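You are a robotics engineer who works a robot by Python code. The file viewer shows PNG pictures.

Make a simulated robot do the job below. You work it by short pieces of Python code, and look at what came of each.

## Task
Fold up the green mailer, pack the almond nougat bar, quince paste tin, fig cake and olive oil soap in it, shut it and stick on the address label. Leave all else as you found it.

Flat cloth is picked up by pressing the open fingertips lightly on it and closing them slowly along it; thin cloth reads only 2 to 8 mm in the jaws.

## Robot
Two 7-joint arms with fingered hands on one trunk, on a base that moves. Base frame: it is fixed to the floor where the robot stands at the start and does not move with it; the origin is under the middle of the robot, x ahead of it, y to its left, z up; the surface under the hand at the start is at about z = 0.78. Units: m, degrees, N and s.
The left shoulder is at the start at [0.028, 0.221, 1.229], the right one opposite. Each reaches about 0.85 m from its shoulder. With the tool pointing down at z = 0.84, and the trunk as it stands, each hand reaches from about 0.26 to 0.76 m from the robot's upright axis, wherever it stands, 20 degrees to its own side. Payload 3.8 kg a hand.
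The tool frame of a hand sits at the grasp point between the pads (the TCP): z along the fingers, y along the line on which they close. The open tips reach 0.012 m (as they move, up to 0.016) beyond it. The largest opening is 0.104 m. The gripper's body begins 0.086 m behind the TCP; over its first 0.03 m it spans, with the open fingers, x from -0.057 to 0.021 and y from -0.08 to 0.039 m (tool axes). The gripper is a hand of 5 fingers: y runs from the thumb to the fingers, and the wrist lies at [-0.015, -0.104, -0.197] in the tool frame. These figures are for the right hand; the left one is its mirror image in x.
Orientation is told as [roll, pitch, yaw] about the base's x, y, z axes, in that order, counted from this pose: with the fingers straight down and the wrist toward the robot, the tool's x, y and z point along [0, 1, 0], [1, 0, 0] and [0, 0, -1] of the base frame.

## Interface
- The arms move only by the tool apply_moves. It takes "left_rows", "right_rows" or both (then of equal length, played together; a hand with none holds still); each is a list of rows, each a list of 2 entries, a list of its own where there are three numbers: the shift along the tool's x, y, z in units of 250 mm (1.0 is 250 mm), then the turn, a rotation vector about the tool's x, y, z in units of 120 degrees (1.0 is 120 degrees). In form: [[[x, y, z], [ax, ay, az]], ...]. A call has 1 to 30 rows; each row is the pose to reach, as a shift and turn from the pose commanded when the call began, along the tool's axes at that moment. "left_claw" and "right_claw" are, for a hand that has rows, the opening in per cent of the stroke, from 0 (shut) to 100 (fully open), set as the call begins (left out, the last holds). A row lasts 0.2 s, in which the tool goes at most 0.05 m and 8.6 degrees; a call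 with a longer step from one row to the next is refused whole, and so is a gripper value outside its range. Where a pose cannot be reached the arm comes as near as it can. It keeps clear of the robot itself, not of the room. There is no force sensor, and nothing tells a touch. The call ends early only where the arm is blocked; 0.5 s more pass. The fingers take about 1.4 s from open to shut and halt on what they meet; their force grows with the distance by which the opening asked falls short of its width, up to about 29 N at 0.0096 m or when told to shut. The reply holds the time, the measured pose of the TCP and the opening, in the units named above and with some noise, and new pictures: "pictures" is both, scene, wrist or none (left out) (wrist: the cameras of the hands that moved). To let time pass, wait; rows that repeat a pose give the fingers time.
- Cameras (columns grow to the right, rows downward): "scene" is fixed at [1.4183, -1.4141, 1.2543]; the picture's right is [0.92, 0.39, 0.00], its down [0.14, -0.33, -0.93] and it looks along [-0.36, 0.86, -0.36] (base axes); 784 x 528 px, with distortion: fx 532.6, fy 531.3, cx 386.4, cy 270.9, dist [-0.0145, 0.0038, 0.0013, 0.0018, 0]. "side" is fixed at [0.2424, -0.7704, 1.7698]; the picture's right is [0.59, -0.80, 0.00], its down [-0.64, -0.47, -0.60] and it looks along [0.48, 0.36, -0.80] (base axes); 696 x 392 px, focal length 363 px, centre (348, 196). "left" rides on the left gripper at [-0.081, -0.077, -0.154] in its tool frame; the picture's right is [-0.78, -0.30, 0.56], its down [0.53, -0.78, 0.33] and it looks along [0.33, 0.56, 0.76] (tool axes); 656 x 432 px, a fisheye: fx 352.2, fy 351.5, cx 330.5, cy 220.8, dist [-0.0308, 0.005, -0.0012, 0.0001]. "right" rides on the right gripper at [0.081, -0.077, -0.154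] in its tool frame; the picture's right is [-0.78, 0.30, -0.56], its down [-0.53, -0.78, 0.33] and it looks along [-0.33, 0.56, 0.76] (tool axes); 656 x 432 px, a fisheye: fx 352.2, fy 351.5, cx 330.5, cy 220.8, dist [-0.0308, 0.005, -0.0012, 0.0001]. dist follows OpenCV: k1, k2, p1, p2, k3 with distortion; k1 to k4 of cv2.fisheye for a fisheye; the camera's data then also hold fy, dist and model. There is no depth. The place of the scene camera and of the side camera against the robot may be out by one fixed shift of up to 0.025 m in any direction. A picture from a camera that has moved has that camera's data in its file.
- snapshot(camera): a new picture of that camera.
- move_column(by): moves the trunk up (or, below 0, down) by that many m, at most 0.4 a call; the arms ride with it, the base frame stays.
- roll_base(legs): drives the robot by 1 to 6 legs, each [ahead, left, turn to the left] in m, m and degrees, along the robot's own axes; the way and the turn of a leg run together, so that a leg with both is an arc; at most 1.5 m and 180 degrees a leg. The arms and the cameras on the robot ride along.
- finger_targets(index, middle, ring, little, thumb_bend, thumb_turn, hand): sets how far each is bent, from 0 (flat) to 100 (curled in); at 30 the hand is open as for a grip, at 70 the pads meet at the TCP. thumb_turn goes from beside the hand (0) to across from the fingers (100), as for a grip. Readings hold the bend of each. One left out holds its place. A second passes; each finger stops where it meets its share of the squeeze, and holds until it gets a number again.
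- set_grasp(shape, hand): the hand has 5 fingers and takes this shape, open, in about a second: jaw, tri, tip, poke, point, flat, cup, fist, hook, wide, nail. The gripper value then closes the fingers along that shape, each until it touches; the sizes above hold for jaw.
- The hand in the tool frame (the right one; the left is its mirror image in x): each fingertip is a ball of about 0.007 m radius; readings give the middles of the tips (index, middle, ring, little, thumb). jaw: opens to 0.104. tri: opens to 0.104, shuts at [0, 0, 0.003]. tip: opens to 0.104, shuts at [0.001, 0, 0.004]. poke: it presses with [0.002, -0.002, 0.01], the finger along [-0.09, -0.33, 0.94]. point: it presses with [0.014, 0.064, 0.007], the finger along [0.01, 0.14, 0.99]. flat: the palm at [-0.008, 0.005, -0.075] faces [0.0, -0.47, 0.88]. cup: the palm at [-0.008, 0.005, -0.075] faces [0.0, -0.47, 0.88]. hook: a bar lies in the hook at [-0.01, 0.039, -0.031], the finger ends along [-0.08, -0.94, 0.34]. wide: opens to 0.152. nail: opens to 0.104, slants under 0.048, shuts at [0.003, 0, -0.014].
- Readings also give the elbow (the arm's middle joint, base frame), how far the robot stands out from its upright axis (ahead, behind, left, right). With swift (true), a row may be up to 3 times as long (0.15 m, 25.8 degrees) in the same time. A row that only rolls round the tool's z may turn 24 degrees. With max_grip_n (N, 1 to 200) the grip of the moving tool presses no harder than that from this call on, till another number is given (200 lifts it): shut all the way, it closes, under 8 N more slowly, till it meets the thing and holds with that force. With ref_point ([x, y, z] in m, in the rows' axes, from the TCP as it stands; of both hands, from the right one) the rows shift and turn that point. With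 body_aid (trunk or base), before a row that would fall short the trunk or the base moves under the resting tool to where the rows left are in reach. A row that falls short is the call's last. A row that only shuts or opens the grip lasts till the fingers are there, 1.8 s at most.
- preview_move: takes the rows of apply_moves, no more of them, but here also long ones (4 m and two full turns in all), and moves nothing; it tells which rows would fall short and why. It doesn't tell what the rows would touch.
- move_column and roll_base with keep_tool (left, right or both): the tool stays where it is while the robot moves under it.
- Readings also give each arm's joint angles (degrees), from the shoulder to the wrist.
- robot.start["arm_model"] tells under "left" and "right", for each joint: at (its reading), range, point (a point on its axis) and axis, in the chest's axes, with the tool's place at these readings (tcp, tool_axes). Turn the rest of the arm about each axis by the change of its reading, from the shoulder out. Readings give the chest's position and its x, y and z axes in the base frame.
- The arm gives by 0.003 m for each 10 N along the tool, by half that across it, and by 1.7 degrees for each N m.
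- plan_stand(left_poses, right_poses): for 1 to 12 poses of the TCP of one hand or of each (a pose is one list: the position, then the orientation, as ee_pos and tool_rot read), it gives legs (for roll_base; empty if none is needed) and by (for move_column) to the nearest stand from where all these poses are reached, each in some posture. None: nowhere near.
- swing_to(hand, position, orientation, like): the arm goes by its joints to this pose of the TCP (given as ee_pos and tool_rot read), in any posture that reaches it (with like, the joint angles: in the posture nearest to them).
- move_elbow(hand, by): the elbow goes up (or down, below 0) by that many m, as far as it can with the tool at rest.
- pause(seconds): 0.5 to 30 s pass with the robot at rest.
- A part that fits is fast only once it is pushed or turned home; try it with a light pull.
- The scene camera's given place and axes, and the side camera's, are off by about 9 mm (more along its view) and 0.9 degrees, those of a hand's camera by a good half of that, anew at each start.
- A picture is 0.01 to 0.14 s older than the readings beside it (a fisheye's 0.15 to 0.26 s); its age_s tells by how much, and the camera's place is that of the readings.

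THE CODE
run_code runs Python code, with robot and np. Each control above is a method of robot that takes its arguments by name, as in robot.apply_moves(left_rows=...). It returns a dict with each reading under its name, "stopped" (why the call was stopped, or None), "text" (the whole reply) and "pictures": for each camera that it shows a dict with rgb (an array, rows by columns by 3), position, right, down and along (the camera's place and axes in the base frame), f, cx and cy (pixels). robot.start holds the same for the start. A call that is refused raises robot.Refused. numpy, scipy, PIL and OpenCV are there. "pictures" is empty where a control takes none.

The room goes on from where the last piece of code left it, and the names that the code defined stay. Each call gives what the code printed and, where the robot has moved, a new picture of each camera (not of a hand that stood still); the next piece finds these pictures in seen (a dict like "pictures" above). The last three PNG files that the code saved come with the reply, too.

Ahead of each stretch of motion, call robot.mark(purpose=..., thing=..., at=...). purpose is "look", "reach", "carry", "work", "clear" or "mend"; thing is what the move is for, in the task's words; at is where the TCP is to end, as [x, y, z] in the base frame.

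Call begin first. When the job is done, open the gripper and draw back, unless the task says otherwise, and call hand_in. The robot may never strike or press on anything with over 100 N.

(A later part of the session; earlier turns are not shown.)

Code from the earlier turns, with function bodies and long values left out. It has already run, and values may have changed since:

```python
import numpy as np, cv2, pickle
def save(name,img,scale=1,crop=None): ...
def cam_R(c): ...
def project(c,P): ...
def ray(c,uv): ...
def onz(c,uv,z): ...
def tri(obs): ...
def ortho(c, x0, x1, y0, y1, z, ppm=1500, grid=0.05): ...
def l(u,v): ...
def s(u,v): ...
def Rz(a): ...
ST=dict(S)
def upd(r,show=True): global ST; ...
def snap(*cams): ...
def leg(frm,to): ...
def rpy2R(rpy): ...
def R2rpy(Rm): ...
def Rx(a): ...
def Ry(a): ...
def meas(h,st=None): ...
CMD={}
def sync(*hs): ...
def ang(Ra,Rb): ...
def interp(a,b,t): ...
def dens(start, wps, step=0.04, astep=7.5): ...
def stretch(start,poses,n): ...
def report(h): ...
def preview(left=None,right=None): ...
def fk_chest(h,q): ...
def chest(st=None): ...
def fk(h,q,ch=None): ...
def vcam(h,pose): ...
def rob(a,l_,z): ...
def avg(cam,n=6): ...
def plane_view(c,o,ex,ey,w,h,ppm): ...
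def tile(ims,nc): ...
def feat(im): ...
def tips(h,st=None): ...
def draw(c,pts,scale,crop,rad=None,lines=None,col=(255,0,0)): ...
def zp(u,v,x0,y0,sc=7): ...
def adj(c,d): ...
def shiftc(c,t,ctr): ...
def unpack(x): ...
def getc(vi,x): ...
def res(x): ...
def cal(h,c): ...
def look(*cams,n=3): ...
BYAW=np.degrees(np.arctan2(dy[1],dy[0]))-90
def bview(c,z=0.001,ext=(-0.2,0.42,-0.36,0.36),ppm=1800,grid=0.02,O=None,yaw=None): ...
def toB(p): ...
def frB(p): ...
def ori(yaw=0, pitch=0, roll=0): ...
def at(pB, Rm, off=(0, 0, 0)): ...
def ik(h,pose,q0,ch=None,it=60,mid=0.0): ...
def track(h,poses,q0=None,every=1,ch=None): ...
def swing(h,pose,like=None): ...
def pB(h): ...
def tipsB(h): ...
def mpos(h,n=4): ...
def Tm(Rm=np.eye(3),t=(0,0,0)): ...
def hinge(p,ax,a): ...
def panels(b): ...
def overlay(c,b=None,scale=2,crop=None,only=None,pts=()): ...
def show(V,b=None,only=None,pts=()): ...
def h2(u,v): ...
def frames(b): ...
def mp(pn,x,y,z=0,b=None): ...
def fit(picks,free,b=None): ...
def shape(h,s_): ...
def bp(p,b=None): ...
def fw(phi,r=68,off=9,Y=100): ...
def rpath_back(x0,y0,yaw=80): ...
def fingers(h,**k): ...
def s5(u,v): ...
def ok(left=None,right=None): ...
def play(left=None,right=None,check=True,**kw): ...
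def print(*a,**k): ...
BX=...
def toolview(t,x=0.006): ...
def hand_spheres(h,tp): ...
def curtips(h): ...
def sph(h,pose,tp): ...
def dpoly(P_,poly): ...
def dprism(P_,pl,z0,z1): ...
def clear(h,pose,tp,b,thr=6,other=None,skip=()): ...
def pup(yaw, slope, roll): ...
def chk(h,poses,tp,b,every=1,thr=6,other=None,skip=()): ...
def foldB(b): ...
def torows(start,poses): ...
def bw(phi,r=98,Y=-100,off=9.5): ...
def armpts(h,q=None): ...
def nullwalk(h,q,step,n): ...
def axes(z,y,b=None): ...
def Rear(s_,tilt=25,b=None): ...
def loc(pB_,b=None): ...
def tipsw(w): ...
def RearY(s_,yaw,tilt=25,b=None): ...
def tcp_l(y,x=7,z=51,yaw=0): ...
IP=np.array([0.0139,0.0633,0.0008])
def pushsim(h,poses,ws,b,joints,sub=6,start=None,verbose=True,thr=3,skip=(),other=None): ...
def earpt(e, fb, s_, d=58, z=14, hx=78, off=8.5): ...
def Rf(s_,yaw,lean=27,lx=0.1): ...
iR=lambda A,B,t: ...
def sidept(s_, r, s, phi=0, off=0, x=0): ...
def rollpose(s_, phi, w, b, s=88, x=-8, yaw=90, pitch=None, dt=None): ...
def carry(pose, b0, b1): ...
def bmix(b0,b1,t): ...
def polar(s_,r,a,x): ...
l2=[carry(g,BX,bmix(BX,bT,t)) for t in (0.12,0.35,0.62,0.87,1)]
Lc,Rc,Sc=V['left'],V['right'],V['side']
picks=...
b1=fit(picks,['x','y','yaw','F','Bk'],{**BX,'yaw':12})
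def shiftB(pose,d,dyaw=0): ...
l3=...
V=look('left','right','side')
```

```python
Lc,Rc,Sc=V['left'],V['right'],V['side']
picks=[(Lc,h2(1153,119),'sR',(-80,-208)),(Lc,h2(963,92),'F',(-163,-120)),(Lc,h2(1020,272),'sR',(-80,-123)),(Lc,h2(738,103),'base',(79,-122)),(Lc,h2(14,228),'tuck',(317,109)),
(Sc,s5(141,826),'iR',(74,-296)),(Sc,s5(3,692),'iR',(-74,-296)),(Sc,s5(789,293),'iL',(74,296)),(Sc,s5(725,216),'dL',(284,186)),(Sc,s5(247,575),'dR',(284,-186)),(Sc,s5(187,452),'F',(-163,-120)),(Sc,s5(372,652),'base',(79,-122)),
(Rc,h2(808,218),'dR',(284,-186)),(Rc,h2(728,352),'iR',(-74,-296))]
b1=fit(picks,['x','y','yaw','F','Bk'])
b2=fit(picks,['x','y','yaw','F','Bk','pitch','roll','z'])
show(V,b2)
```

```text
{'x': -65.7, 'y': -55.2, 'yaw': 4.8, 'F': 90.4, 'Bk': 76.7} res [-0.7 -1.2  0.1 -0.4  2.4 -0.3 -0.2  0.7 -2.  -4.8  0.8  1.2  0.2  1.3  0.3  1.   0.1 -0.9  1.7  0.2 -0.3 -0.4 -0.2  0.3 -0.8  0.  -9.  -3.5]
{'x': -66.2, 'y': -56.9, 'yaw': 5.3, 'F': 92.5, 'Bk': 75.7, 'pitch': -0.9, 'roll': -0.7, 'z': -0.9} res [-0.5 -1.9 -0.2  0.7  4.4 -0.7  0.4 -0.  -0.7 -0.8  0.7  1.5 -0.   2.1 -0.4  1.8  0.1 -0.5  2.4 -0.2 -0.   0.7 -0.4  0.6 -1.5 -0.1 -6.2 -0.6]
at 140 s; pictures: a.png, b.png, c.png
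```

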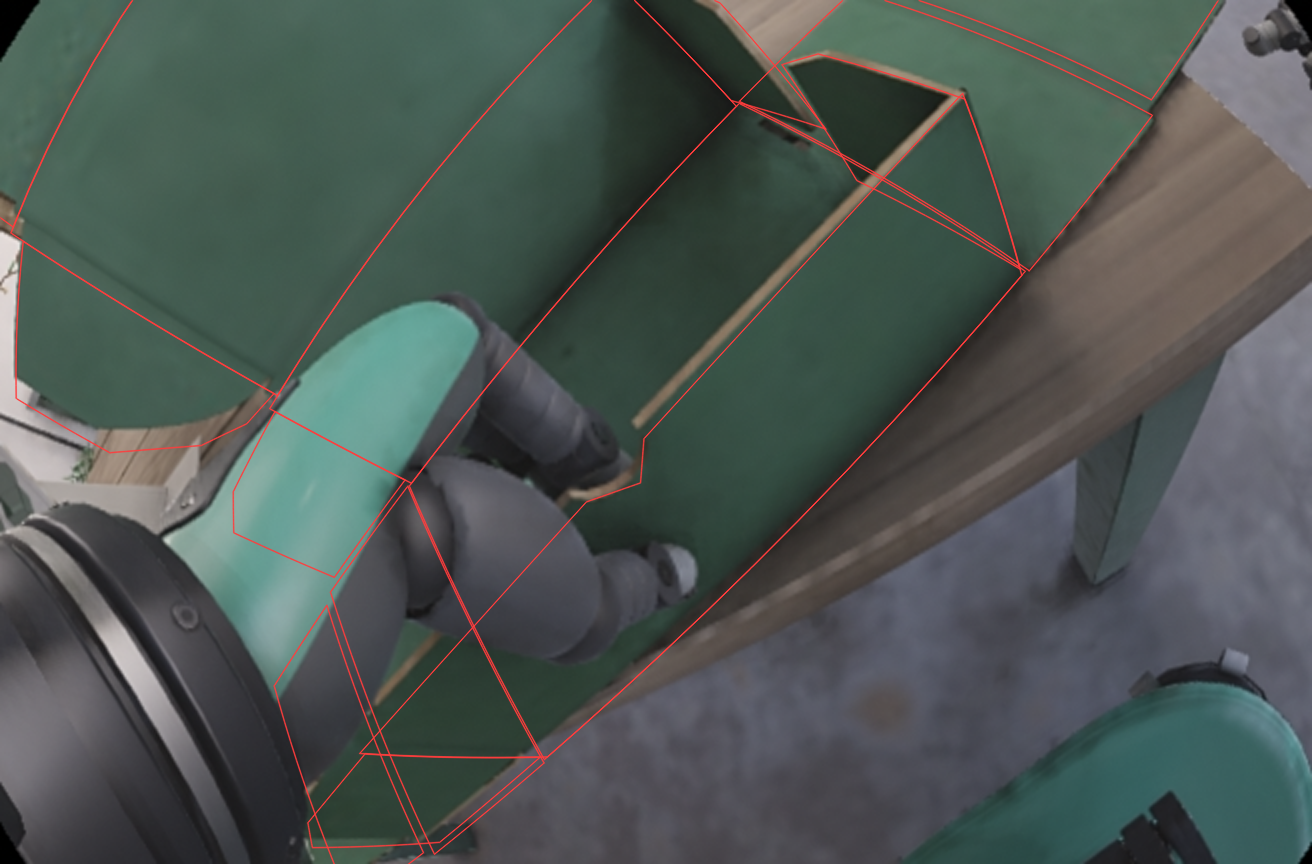

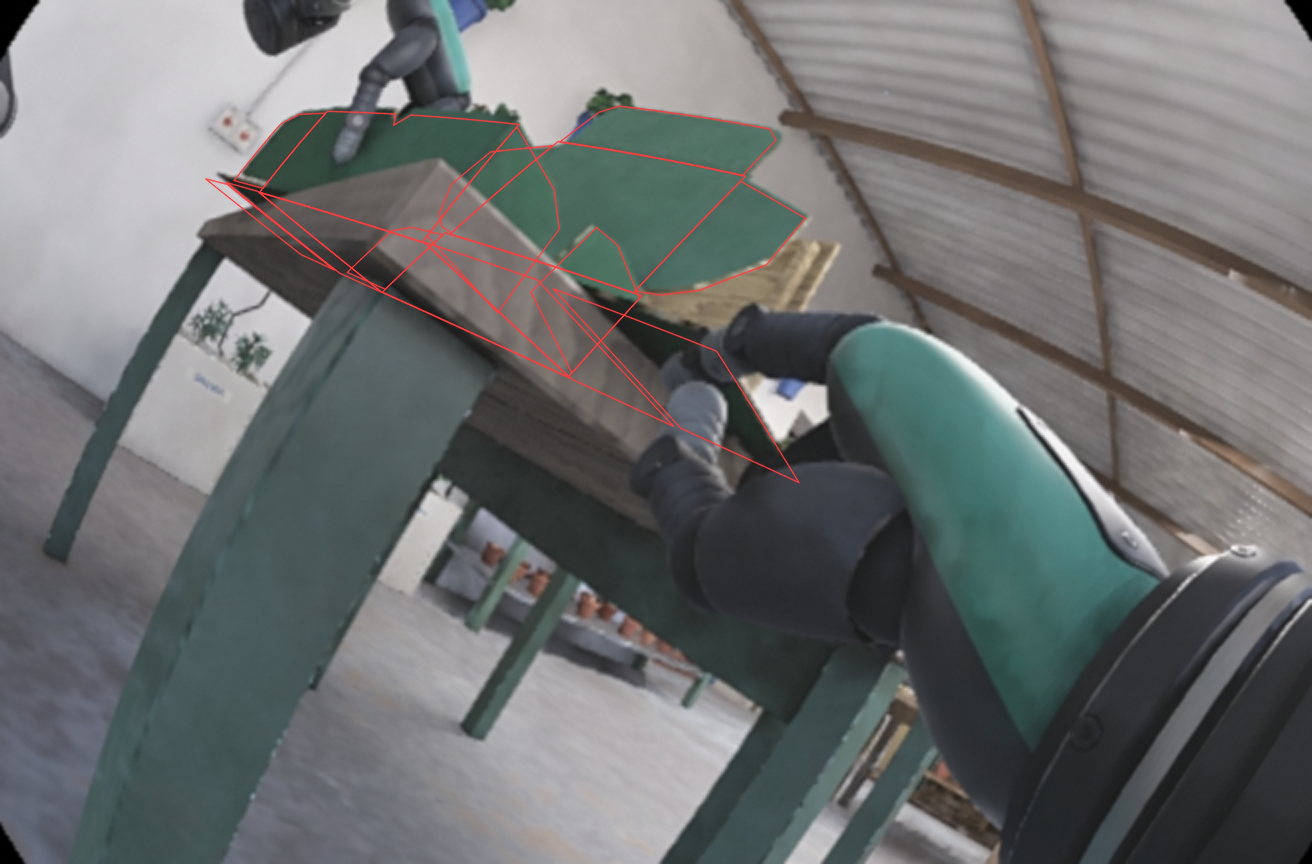

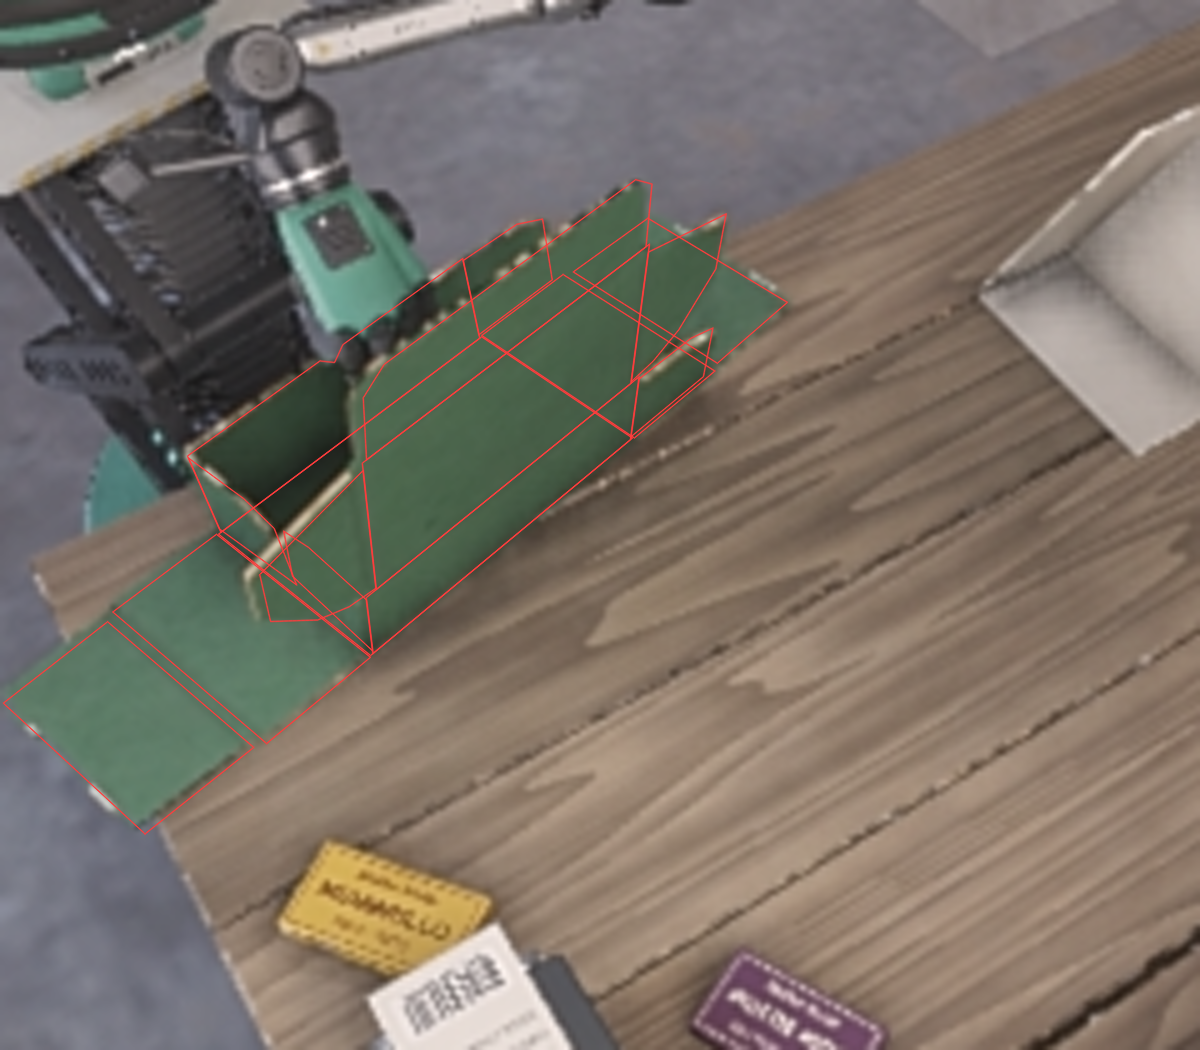

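```python
BX.update(x=-66,y=-55.3,yaw=4.8,F=91,Bk=76.5)
Rl1=CMD['right'][1]
lift=[at(bp((-70,-290,-22)),Rl1,IP),at(bp((-50,-273,-17)),Rl1,IP)]
for r_,a_,x_,yw,pt_ in((148,3,-48,56,63),(147,15,-46,58,63),(146,29,-42,61,64),(144,44,-37,65,64),(142,59,-32,69,64),(141,74,-27,73,64),(140,88,-23,77,64),(140,97,-20,80,64)):
    lift.append(at(bp(polar(-1,r_,a_,x_)),ori(yw,pt_),IP))
print(clear('right',lift[0],'point',BX,10),clear('right',lift[1],'point',BX,10))
track('right',lift,every=3)
robot.mark(purpose='work',thing='green mailer (raise right side wall)',at=lift[-1][0].tolist())
r=play(right=lift)
BX.update(sR=86,iR=35)
V=look('left','right','side'); show(V)
```

```text
{} {'index2/iR': 1, 'index1/iR': 2}
0 [   7   35   14   51  139  -95 -117] err 0.0000 elbow [-452. -395.   88.] wrist [-233. -574.  -82.]
3 [   3   37   15   68  141  -87 -107] err 0.0000 elbow [-469. -401.   92.] wrist [-199. -553.  -20.]
6 [  5  39  12  85 141 -82 -94] err 0.0000 elbow [-459. -410.   99.] wrist [-145. -499.   60.]
9 [ 15  37  -1  88 137 -80 -90] err 0.0000 elbow [-421. -394.   91.] wrist [ -92. -415.   77.]
right t=142.6 pos [ 0.5625 -0.021   0.8664] err mm [-1.8  1.3  3. ] ang 0.5 w 0.0 q [14.5, 36.6, -0.1, 88.7, 137.4, -80.7, -89.4]
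at 143 s; pictures: scene, right, side, a.png, b.png, c.png
```

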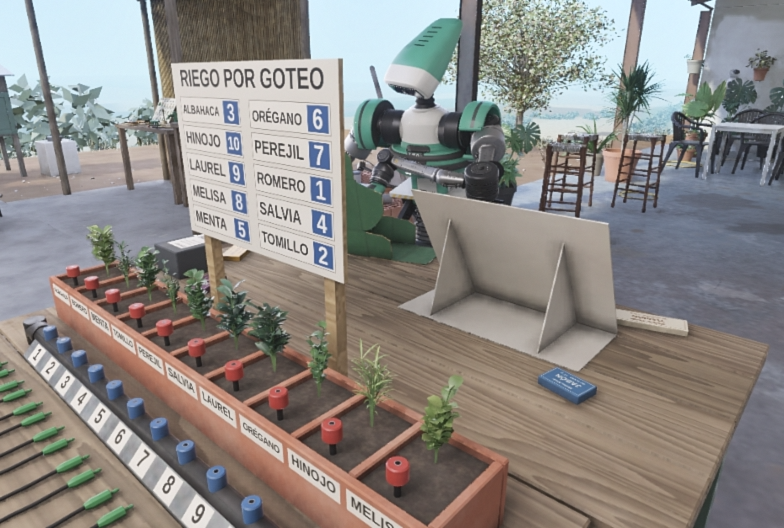

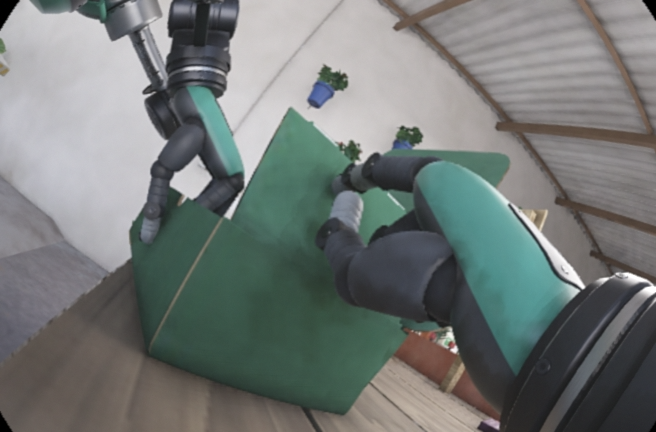

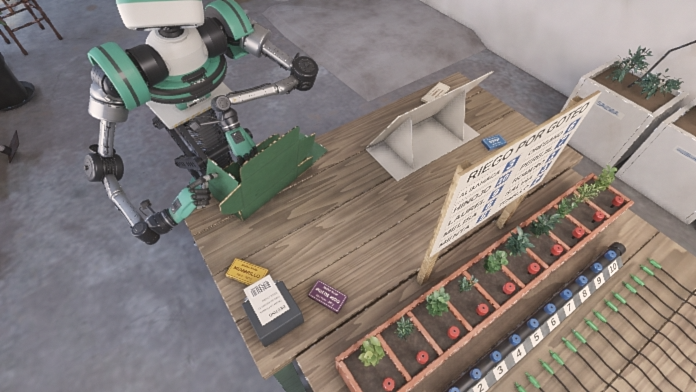

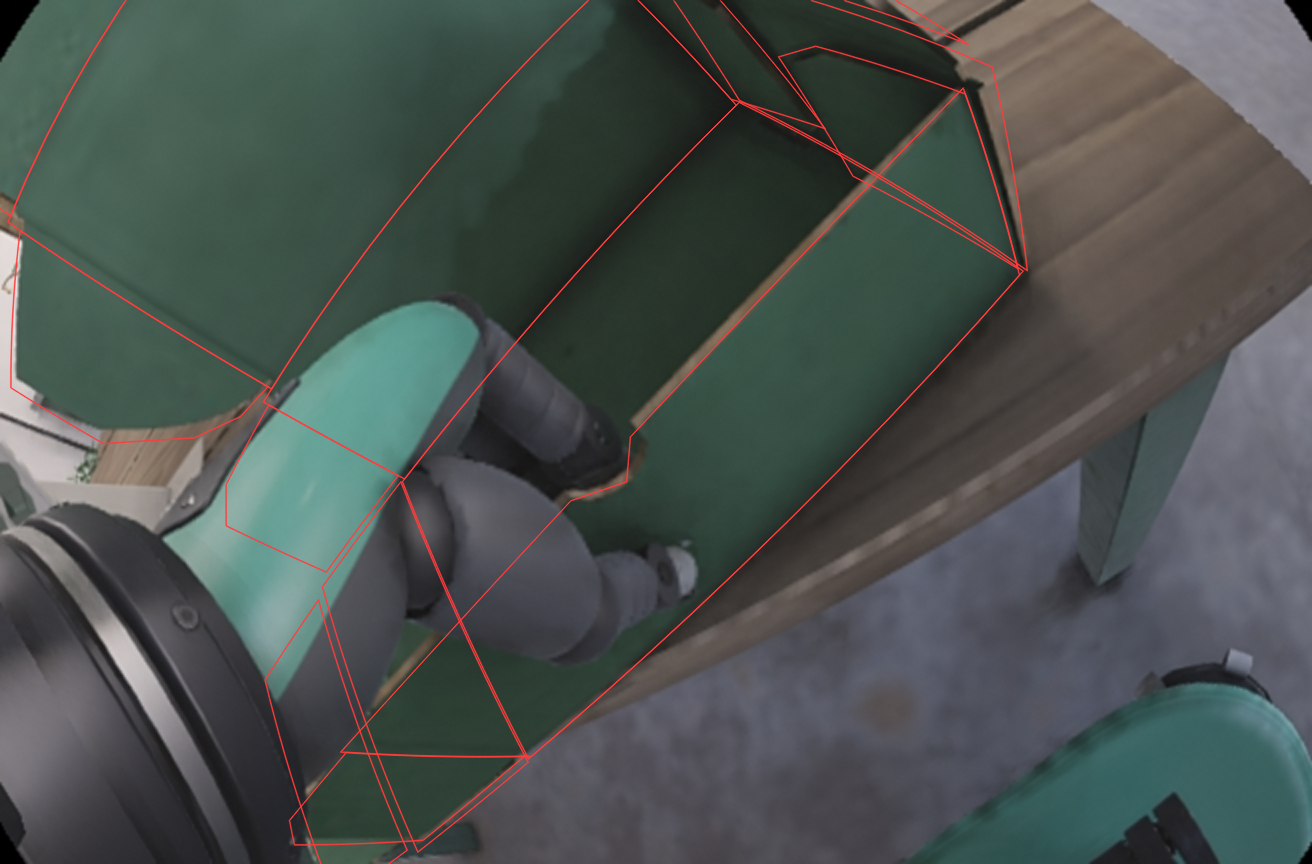

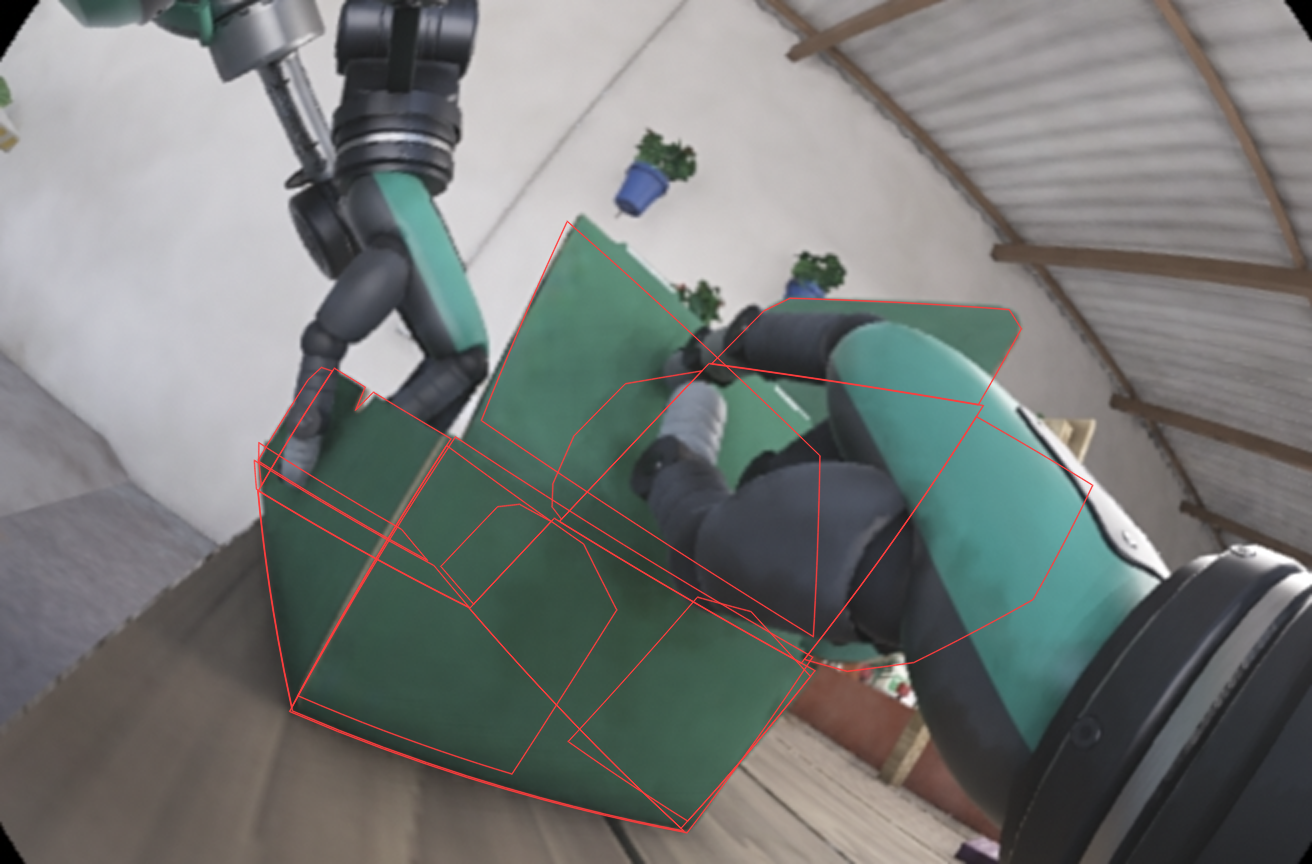

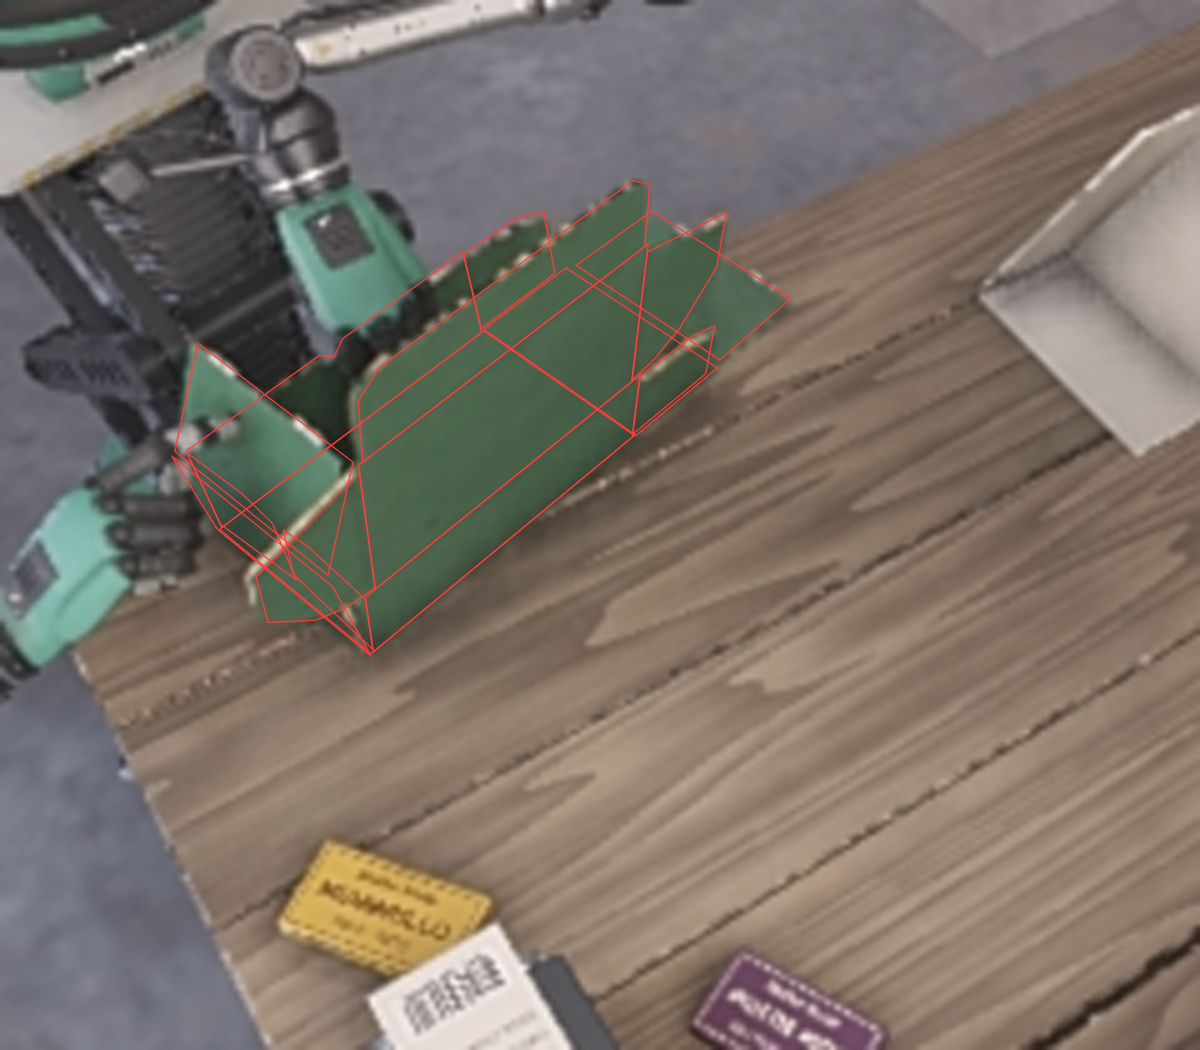

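```python
Rj=ori(BX['yaw']+82,70)
end=at(bp((-14,-284,54)),Rj)
bk=[at(bp(polar(-1,r_,a_,-22)),iR(CMD['right'][1],Rj,t),IP) for r_,a_,t in((141,84,.2),(144,68,.45),(152,53,.7),(166,43,.9))]+[end]
a=CMD['right']
for ps in bk: print(round(np.linalg.norm(ps[0]-a[0])*1000),round(ang(ps[1],a[1]),1),end=' | '); a=ps
b_={**BX,'sR':46,'iR':5}
chk('right',bk[2:],'point',b_,thr=12); print(clear('right',end,'jaw',b_,25))
track('right',bk,every=9)
robot.mark(purpose='reach',thing='green mailer (right side wall, new grip)',at=end[0].tolist())
r=play(right=bk)
shape('right','jaw')
BX.update(sR=46,iR=5)
V=look('left','right','side'); show(V)
```

```text
31 1.8 | 38 2.3 | 38 2.3 | 30 1.8 | 15 0.9 | right 0 {'index2/iR': -8, 'indexT/iR': 5, 'index1/iR': 7}
right 1 {'indexT/iR': 7, 'index2/iR': 12}
{'indexT/iR': 25, 'middleT/iR': 25}
0 [ 17  38   0  82 139 -87 -91] err 0.0000 elbow [-411. -399.   96.] wrist [ -85. -446.   73.]
4 [  46   46  -34   35  160 -114 -107] err 0.0040 elbow [-321. -419.  162.] wrist [ -56. -560.   25.]
right t=144.5 pos [ 0.4167 -0.0134  0.8331] err mm [-0.9  0.6  0.1] ang 0.2 w 0.0961 q [48.3, 46.1, -37.5, 33.5, 162.2, -115.0, -107.9]
jaw [31.0, 36.0, 38.0, 43.0, 32.0, 96.0] [[0.0055, 0.0567, 0.0028], [-0.0104, 0.0494, 0.0058], [-0.0271, 0.0492, 0.002], [-0.0426, 0.0458, -0.0151], [0.0008, -0.0548, 0.0035]]
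at 148 s; pictures: scene, right, side, a.png, b.png, c.png
```

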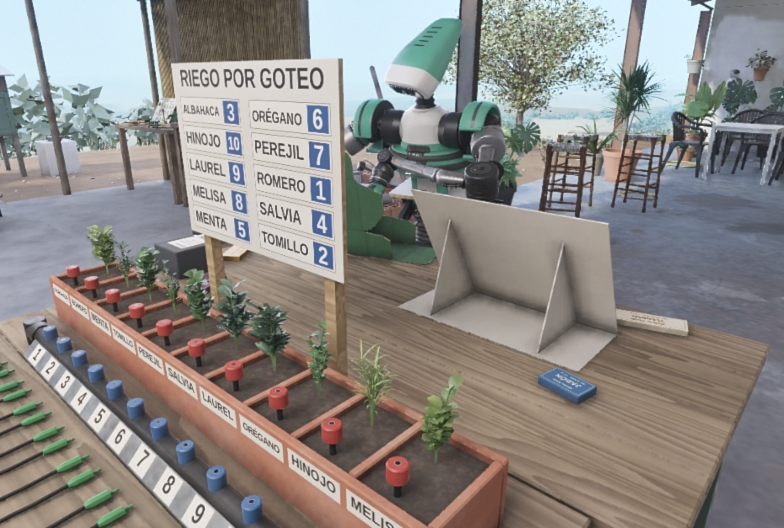

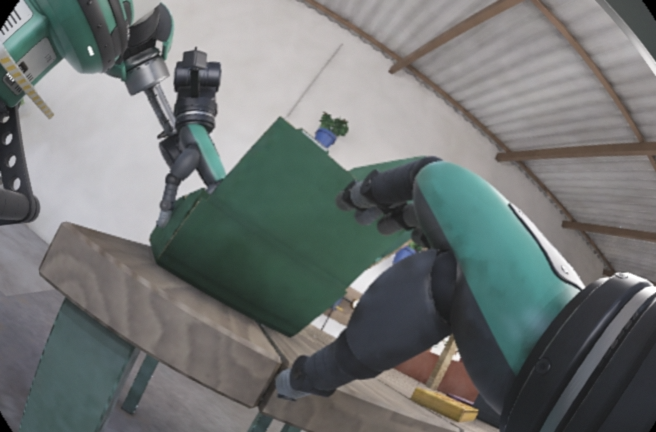

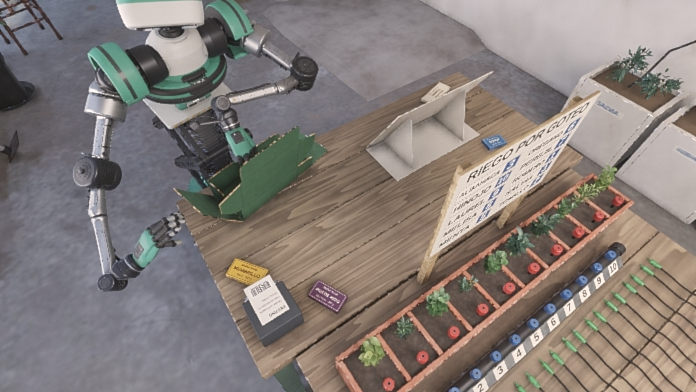

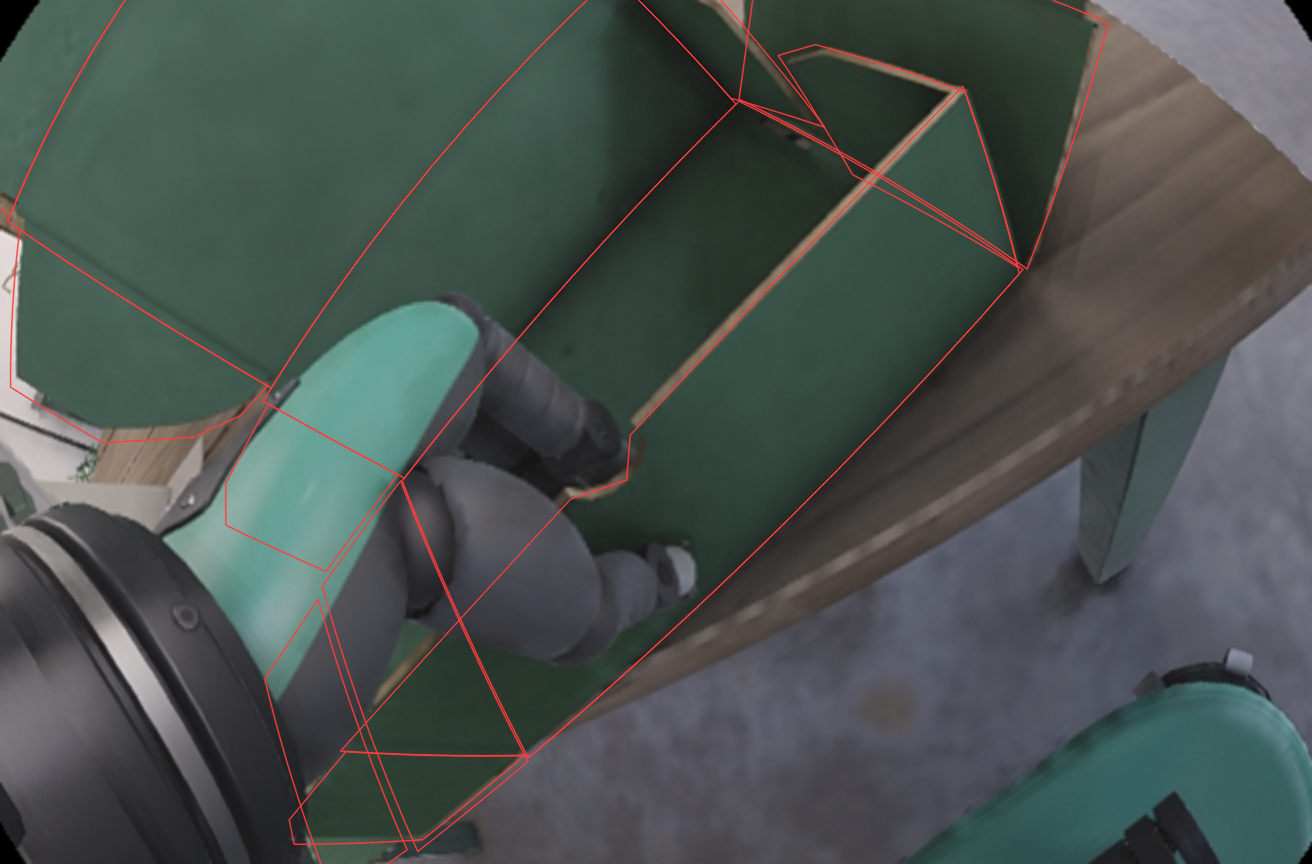

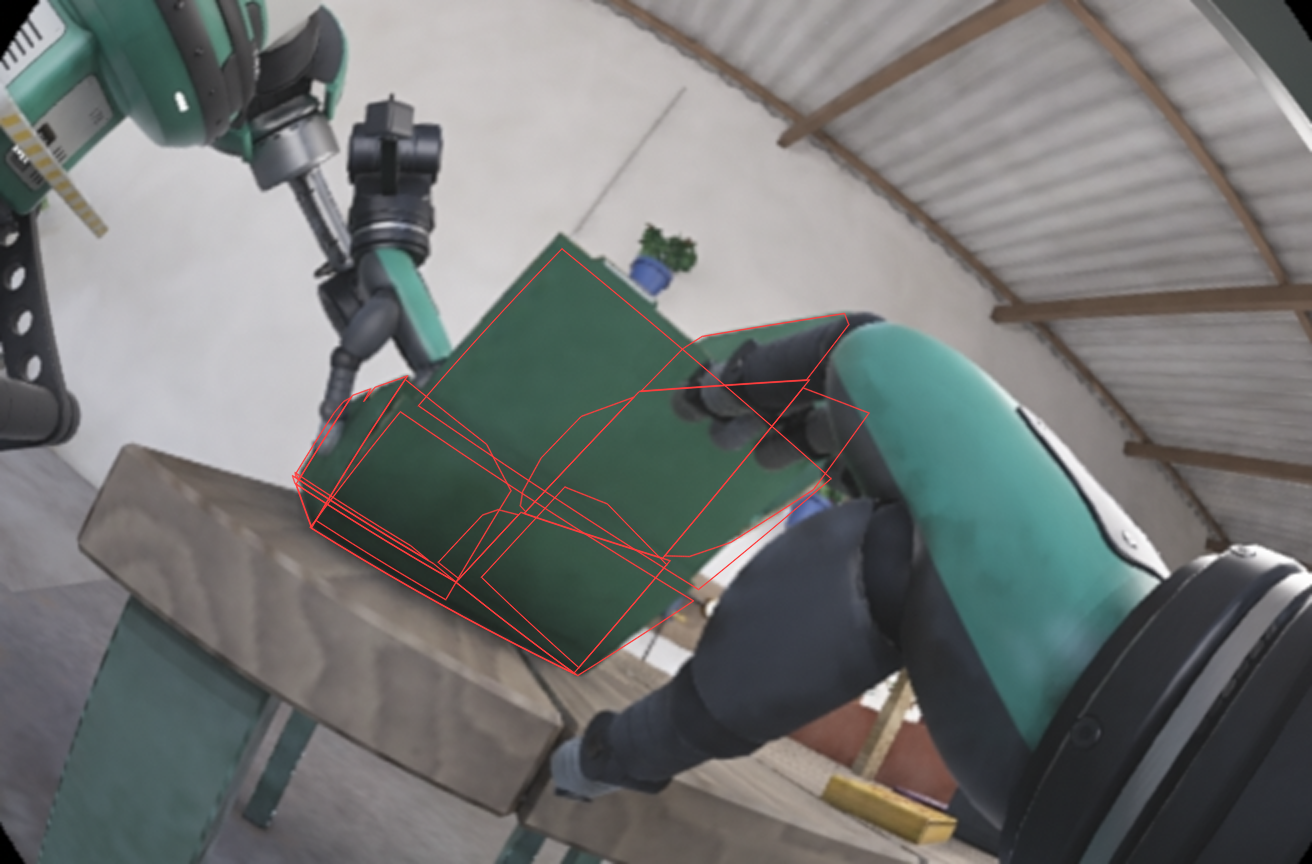

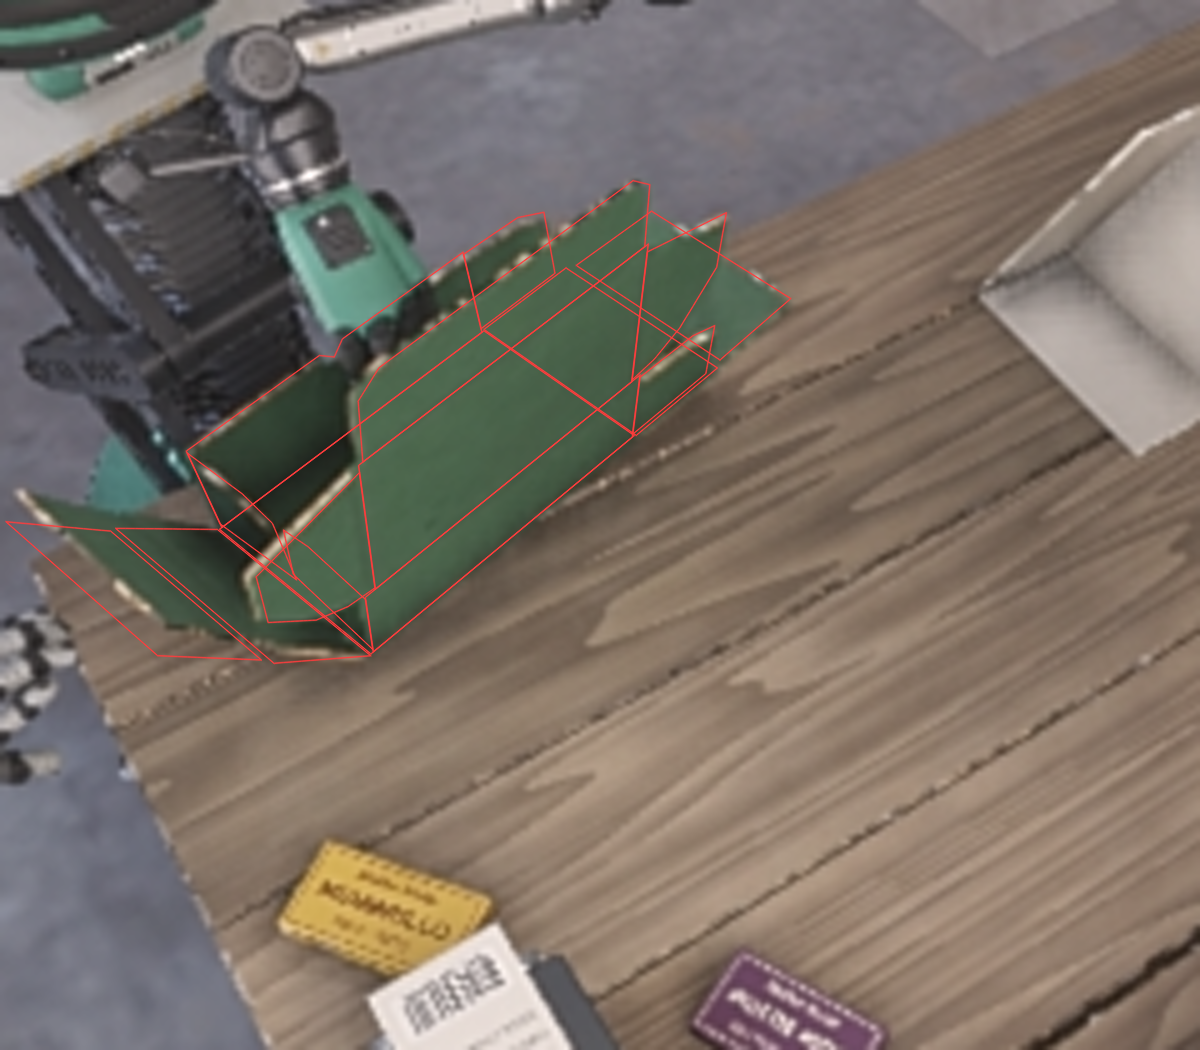

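```python
BX.update(sR=49,iR=10)
MF=np.array(tipsw(40)[1])/1000
Rj=CMD['right'][1]
p40,v=rollpose(-1,42,40,BX,s=87,pitch=66); print(v)
ap=[at(bp((-14,y_,z_)),Rj) for y_,z_ in((-280,55),(-274,57),(-266,58),(-256,60))]
ap+=[at(bp(polar(-1,r_,a_,3)),iR(Rj,p40[1],t),MF) for r_,a_,t in((128,46,.2),(127,60,.4),(126,74,.6),(125,87,.8))]+[p40]
a=CMD['right']
for ps in ap: print(round(np.linalg.norm(ps[0]-a[0])*1000),round(ang(ps[1],a[1]),1),end=' | '); a=ps
bs=pushsim('right',ap[:-1],[96,82,67,52]+[40]*6,{**BX,'iR':15},{'sR':'iR'},thr=8)
print(np.round(loc(toB(p40[0]+p40[1]@MF)*1000)))
track('right',ap,every=2)
```

```text
[73.4904 32.4888]
4 0.0 | 6 0.0 | 8 0.0 | 10 0.0 | 32 1.8 | 31 1.8 | 30 1.8 | 28 1.8 | 17 1.8 | 0 {'sR': (49, 'indexT', 48, 'z97')} {}
1 {'sR': (49, 'indexT', 46, 'z92')} {}
2 {'sR': (49, 'indexT', 43, 'z85')} {}
3 {'sR': (49, 'indexT', 38, 'z82')} {}
4 {'sR': (49, 'indexT', 6, 'z93')} {}
5 {'sR': (60, 'indexT', 0, 'z111')} {}
6 {'sR': (74, 'indexT', 0, 'z122')} {}
7 {'sR': (87, 'indexT', 0, 'z126')} {}
[   3. -112.  124.]
0 [  47   46  -37   35  162 -114 -108] err 0.0001 elbow [-319. -419.  164.] wrist [ -54. -557.   24.]
2 [  43   48  -34   43  162 -109 -107] err 0.0000 elbow [-333. -426.  159.] wrist [ -55. -543.   27.]
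4 [  38   49  -31   56  162 -101 -105] err 0.0001 elbow [-350. -432.  155.] wrist [ -48. -504.   44.]
6 [  36   52  -31   70  162  -92 -101] err 0.0000 elbow [-359. -440.  159.] wrist [ -39. -451.   80.]
8 [ 38  50 -34  75 159 -88 -99] err 0.0000 elbow [-351. -432.  153.] wrist [ -30. -405.   88.]
at 148 s; pictures: none, as the robot has not moved
```

```python
robot.mark(purpose='work',thing='green mailer (right side wall up)',at=p40[0].tolist())
r=play(right=ap,rc=38)
BX.update(sR=89,iR=38)
print(ST['right_bend'],np.round(curtips('right'),1).tolist(),np.round(loc(tipsB('right')),1).tolist())
V=look('left','right','side'); show(V)
```

```text
right t=150.7 pos [ 0.5696 -0.0254  0.8828] err mm [-2.1  3.1  0.7] ang 0.2 w 0.0399 q [31.0, 39.4, -15.2, 76.0, 144.7, -92.7, -90.1]
[55.0, 56.0, 54.0, 55.0, 55.0, 100.0] [[6.2, 25.7, 3.8], [-11.5, 25.8, 2.1], [-27.1, 27.5, 0.2], [-42.4, 28.4, -11.5], [0.0, -27.7, 2.6]] [[-17.3, -117.8, 125.7], [0.4, -119.2, 126.6], [16.0, -120.2, 128.9], [31.3, -130.5, 134.5], [-11.0, -140.5, 77.4]]
at 151 s; pictures: scene, right, side, a.png, b.png, c.png
```

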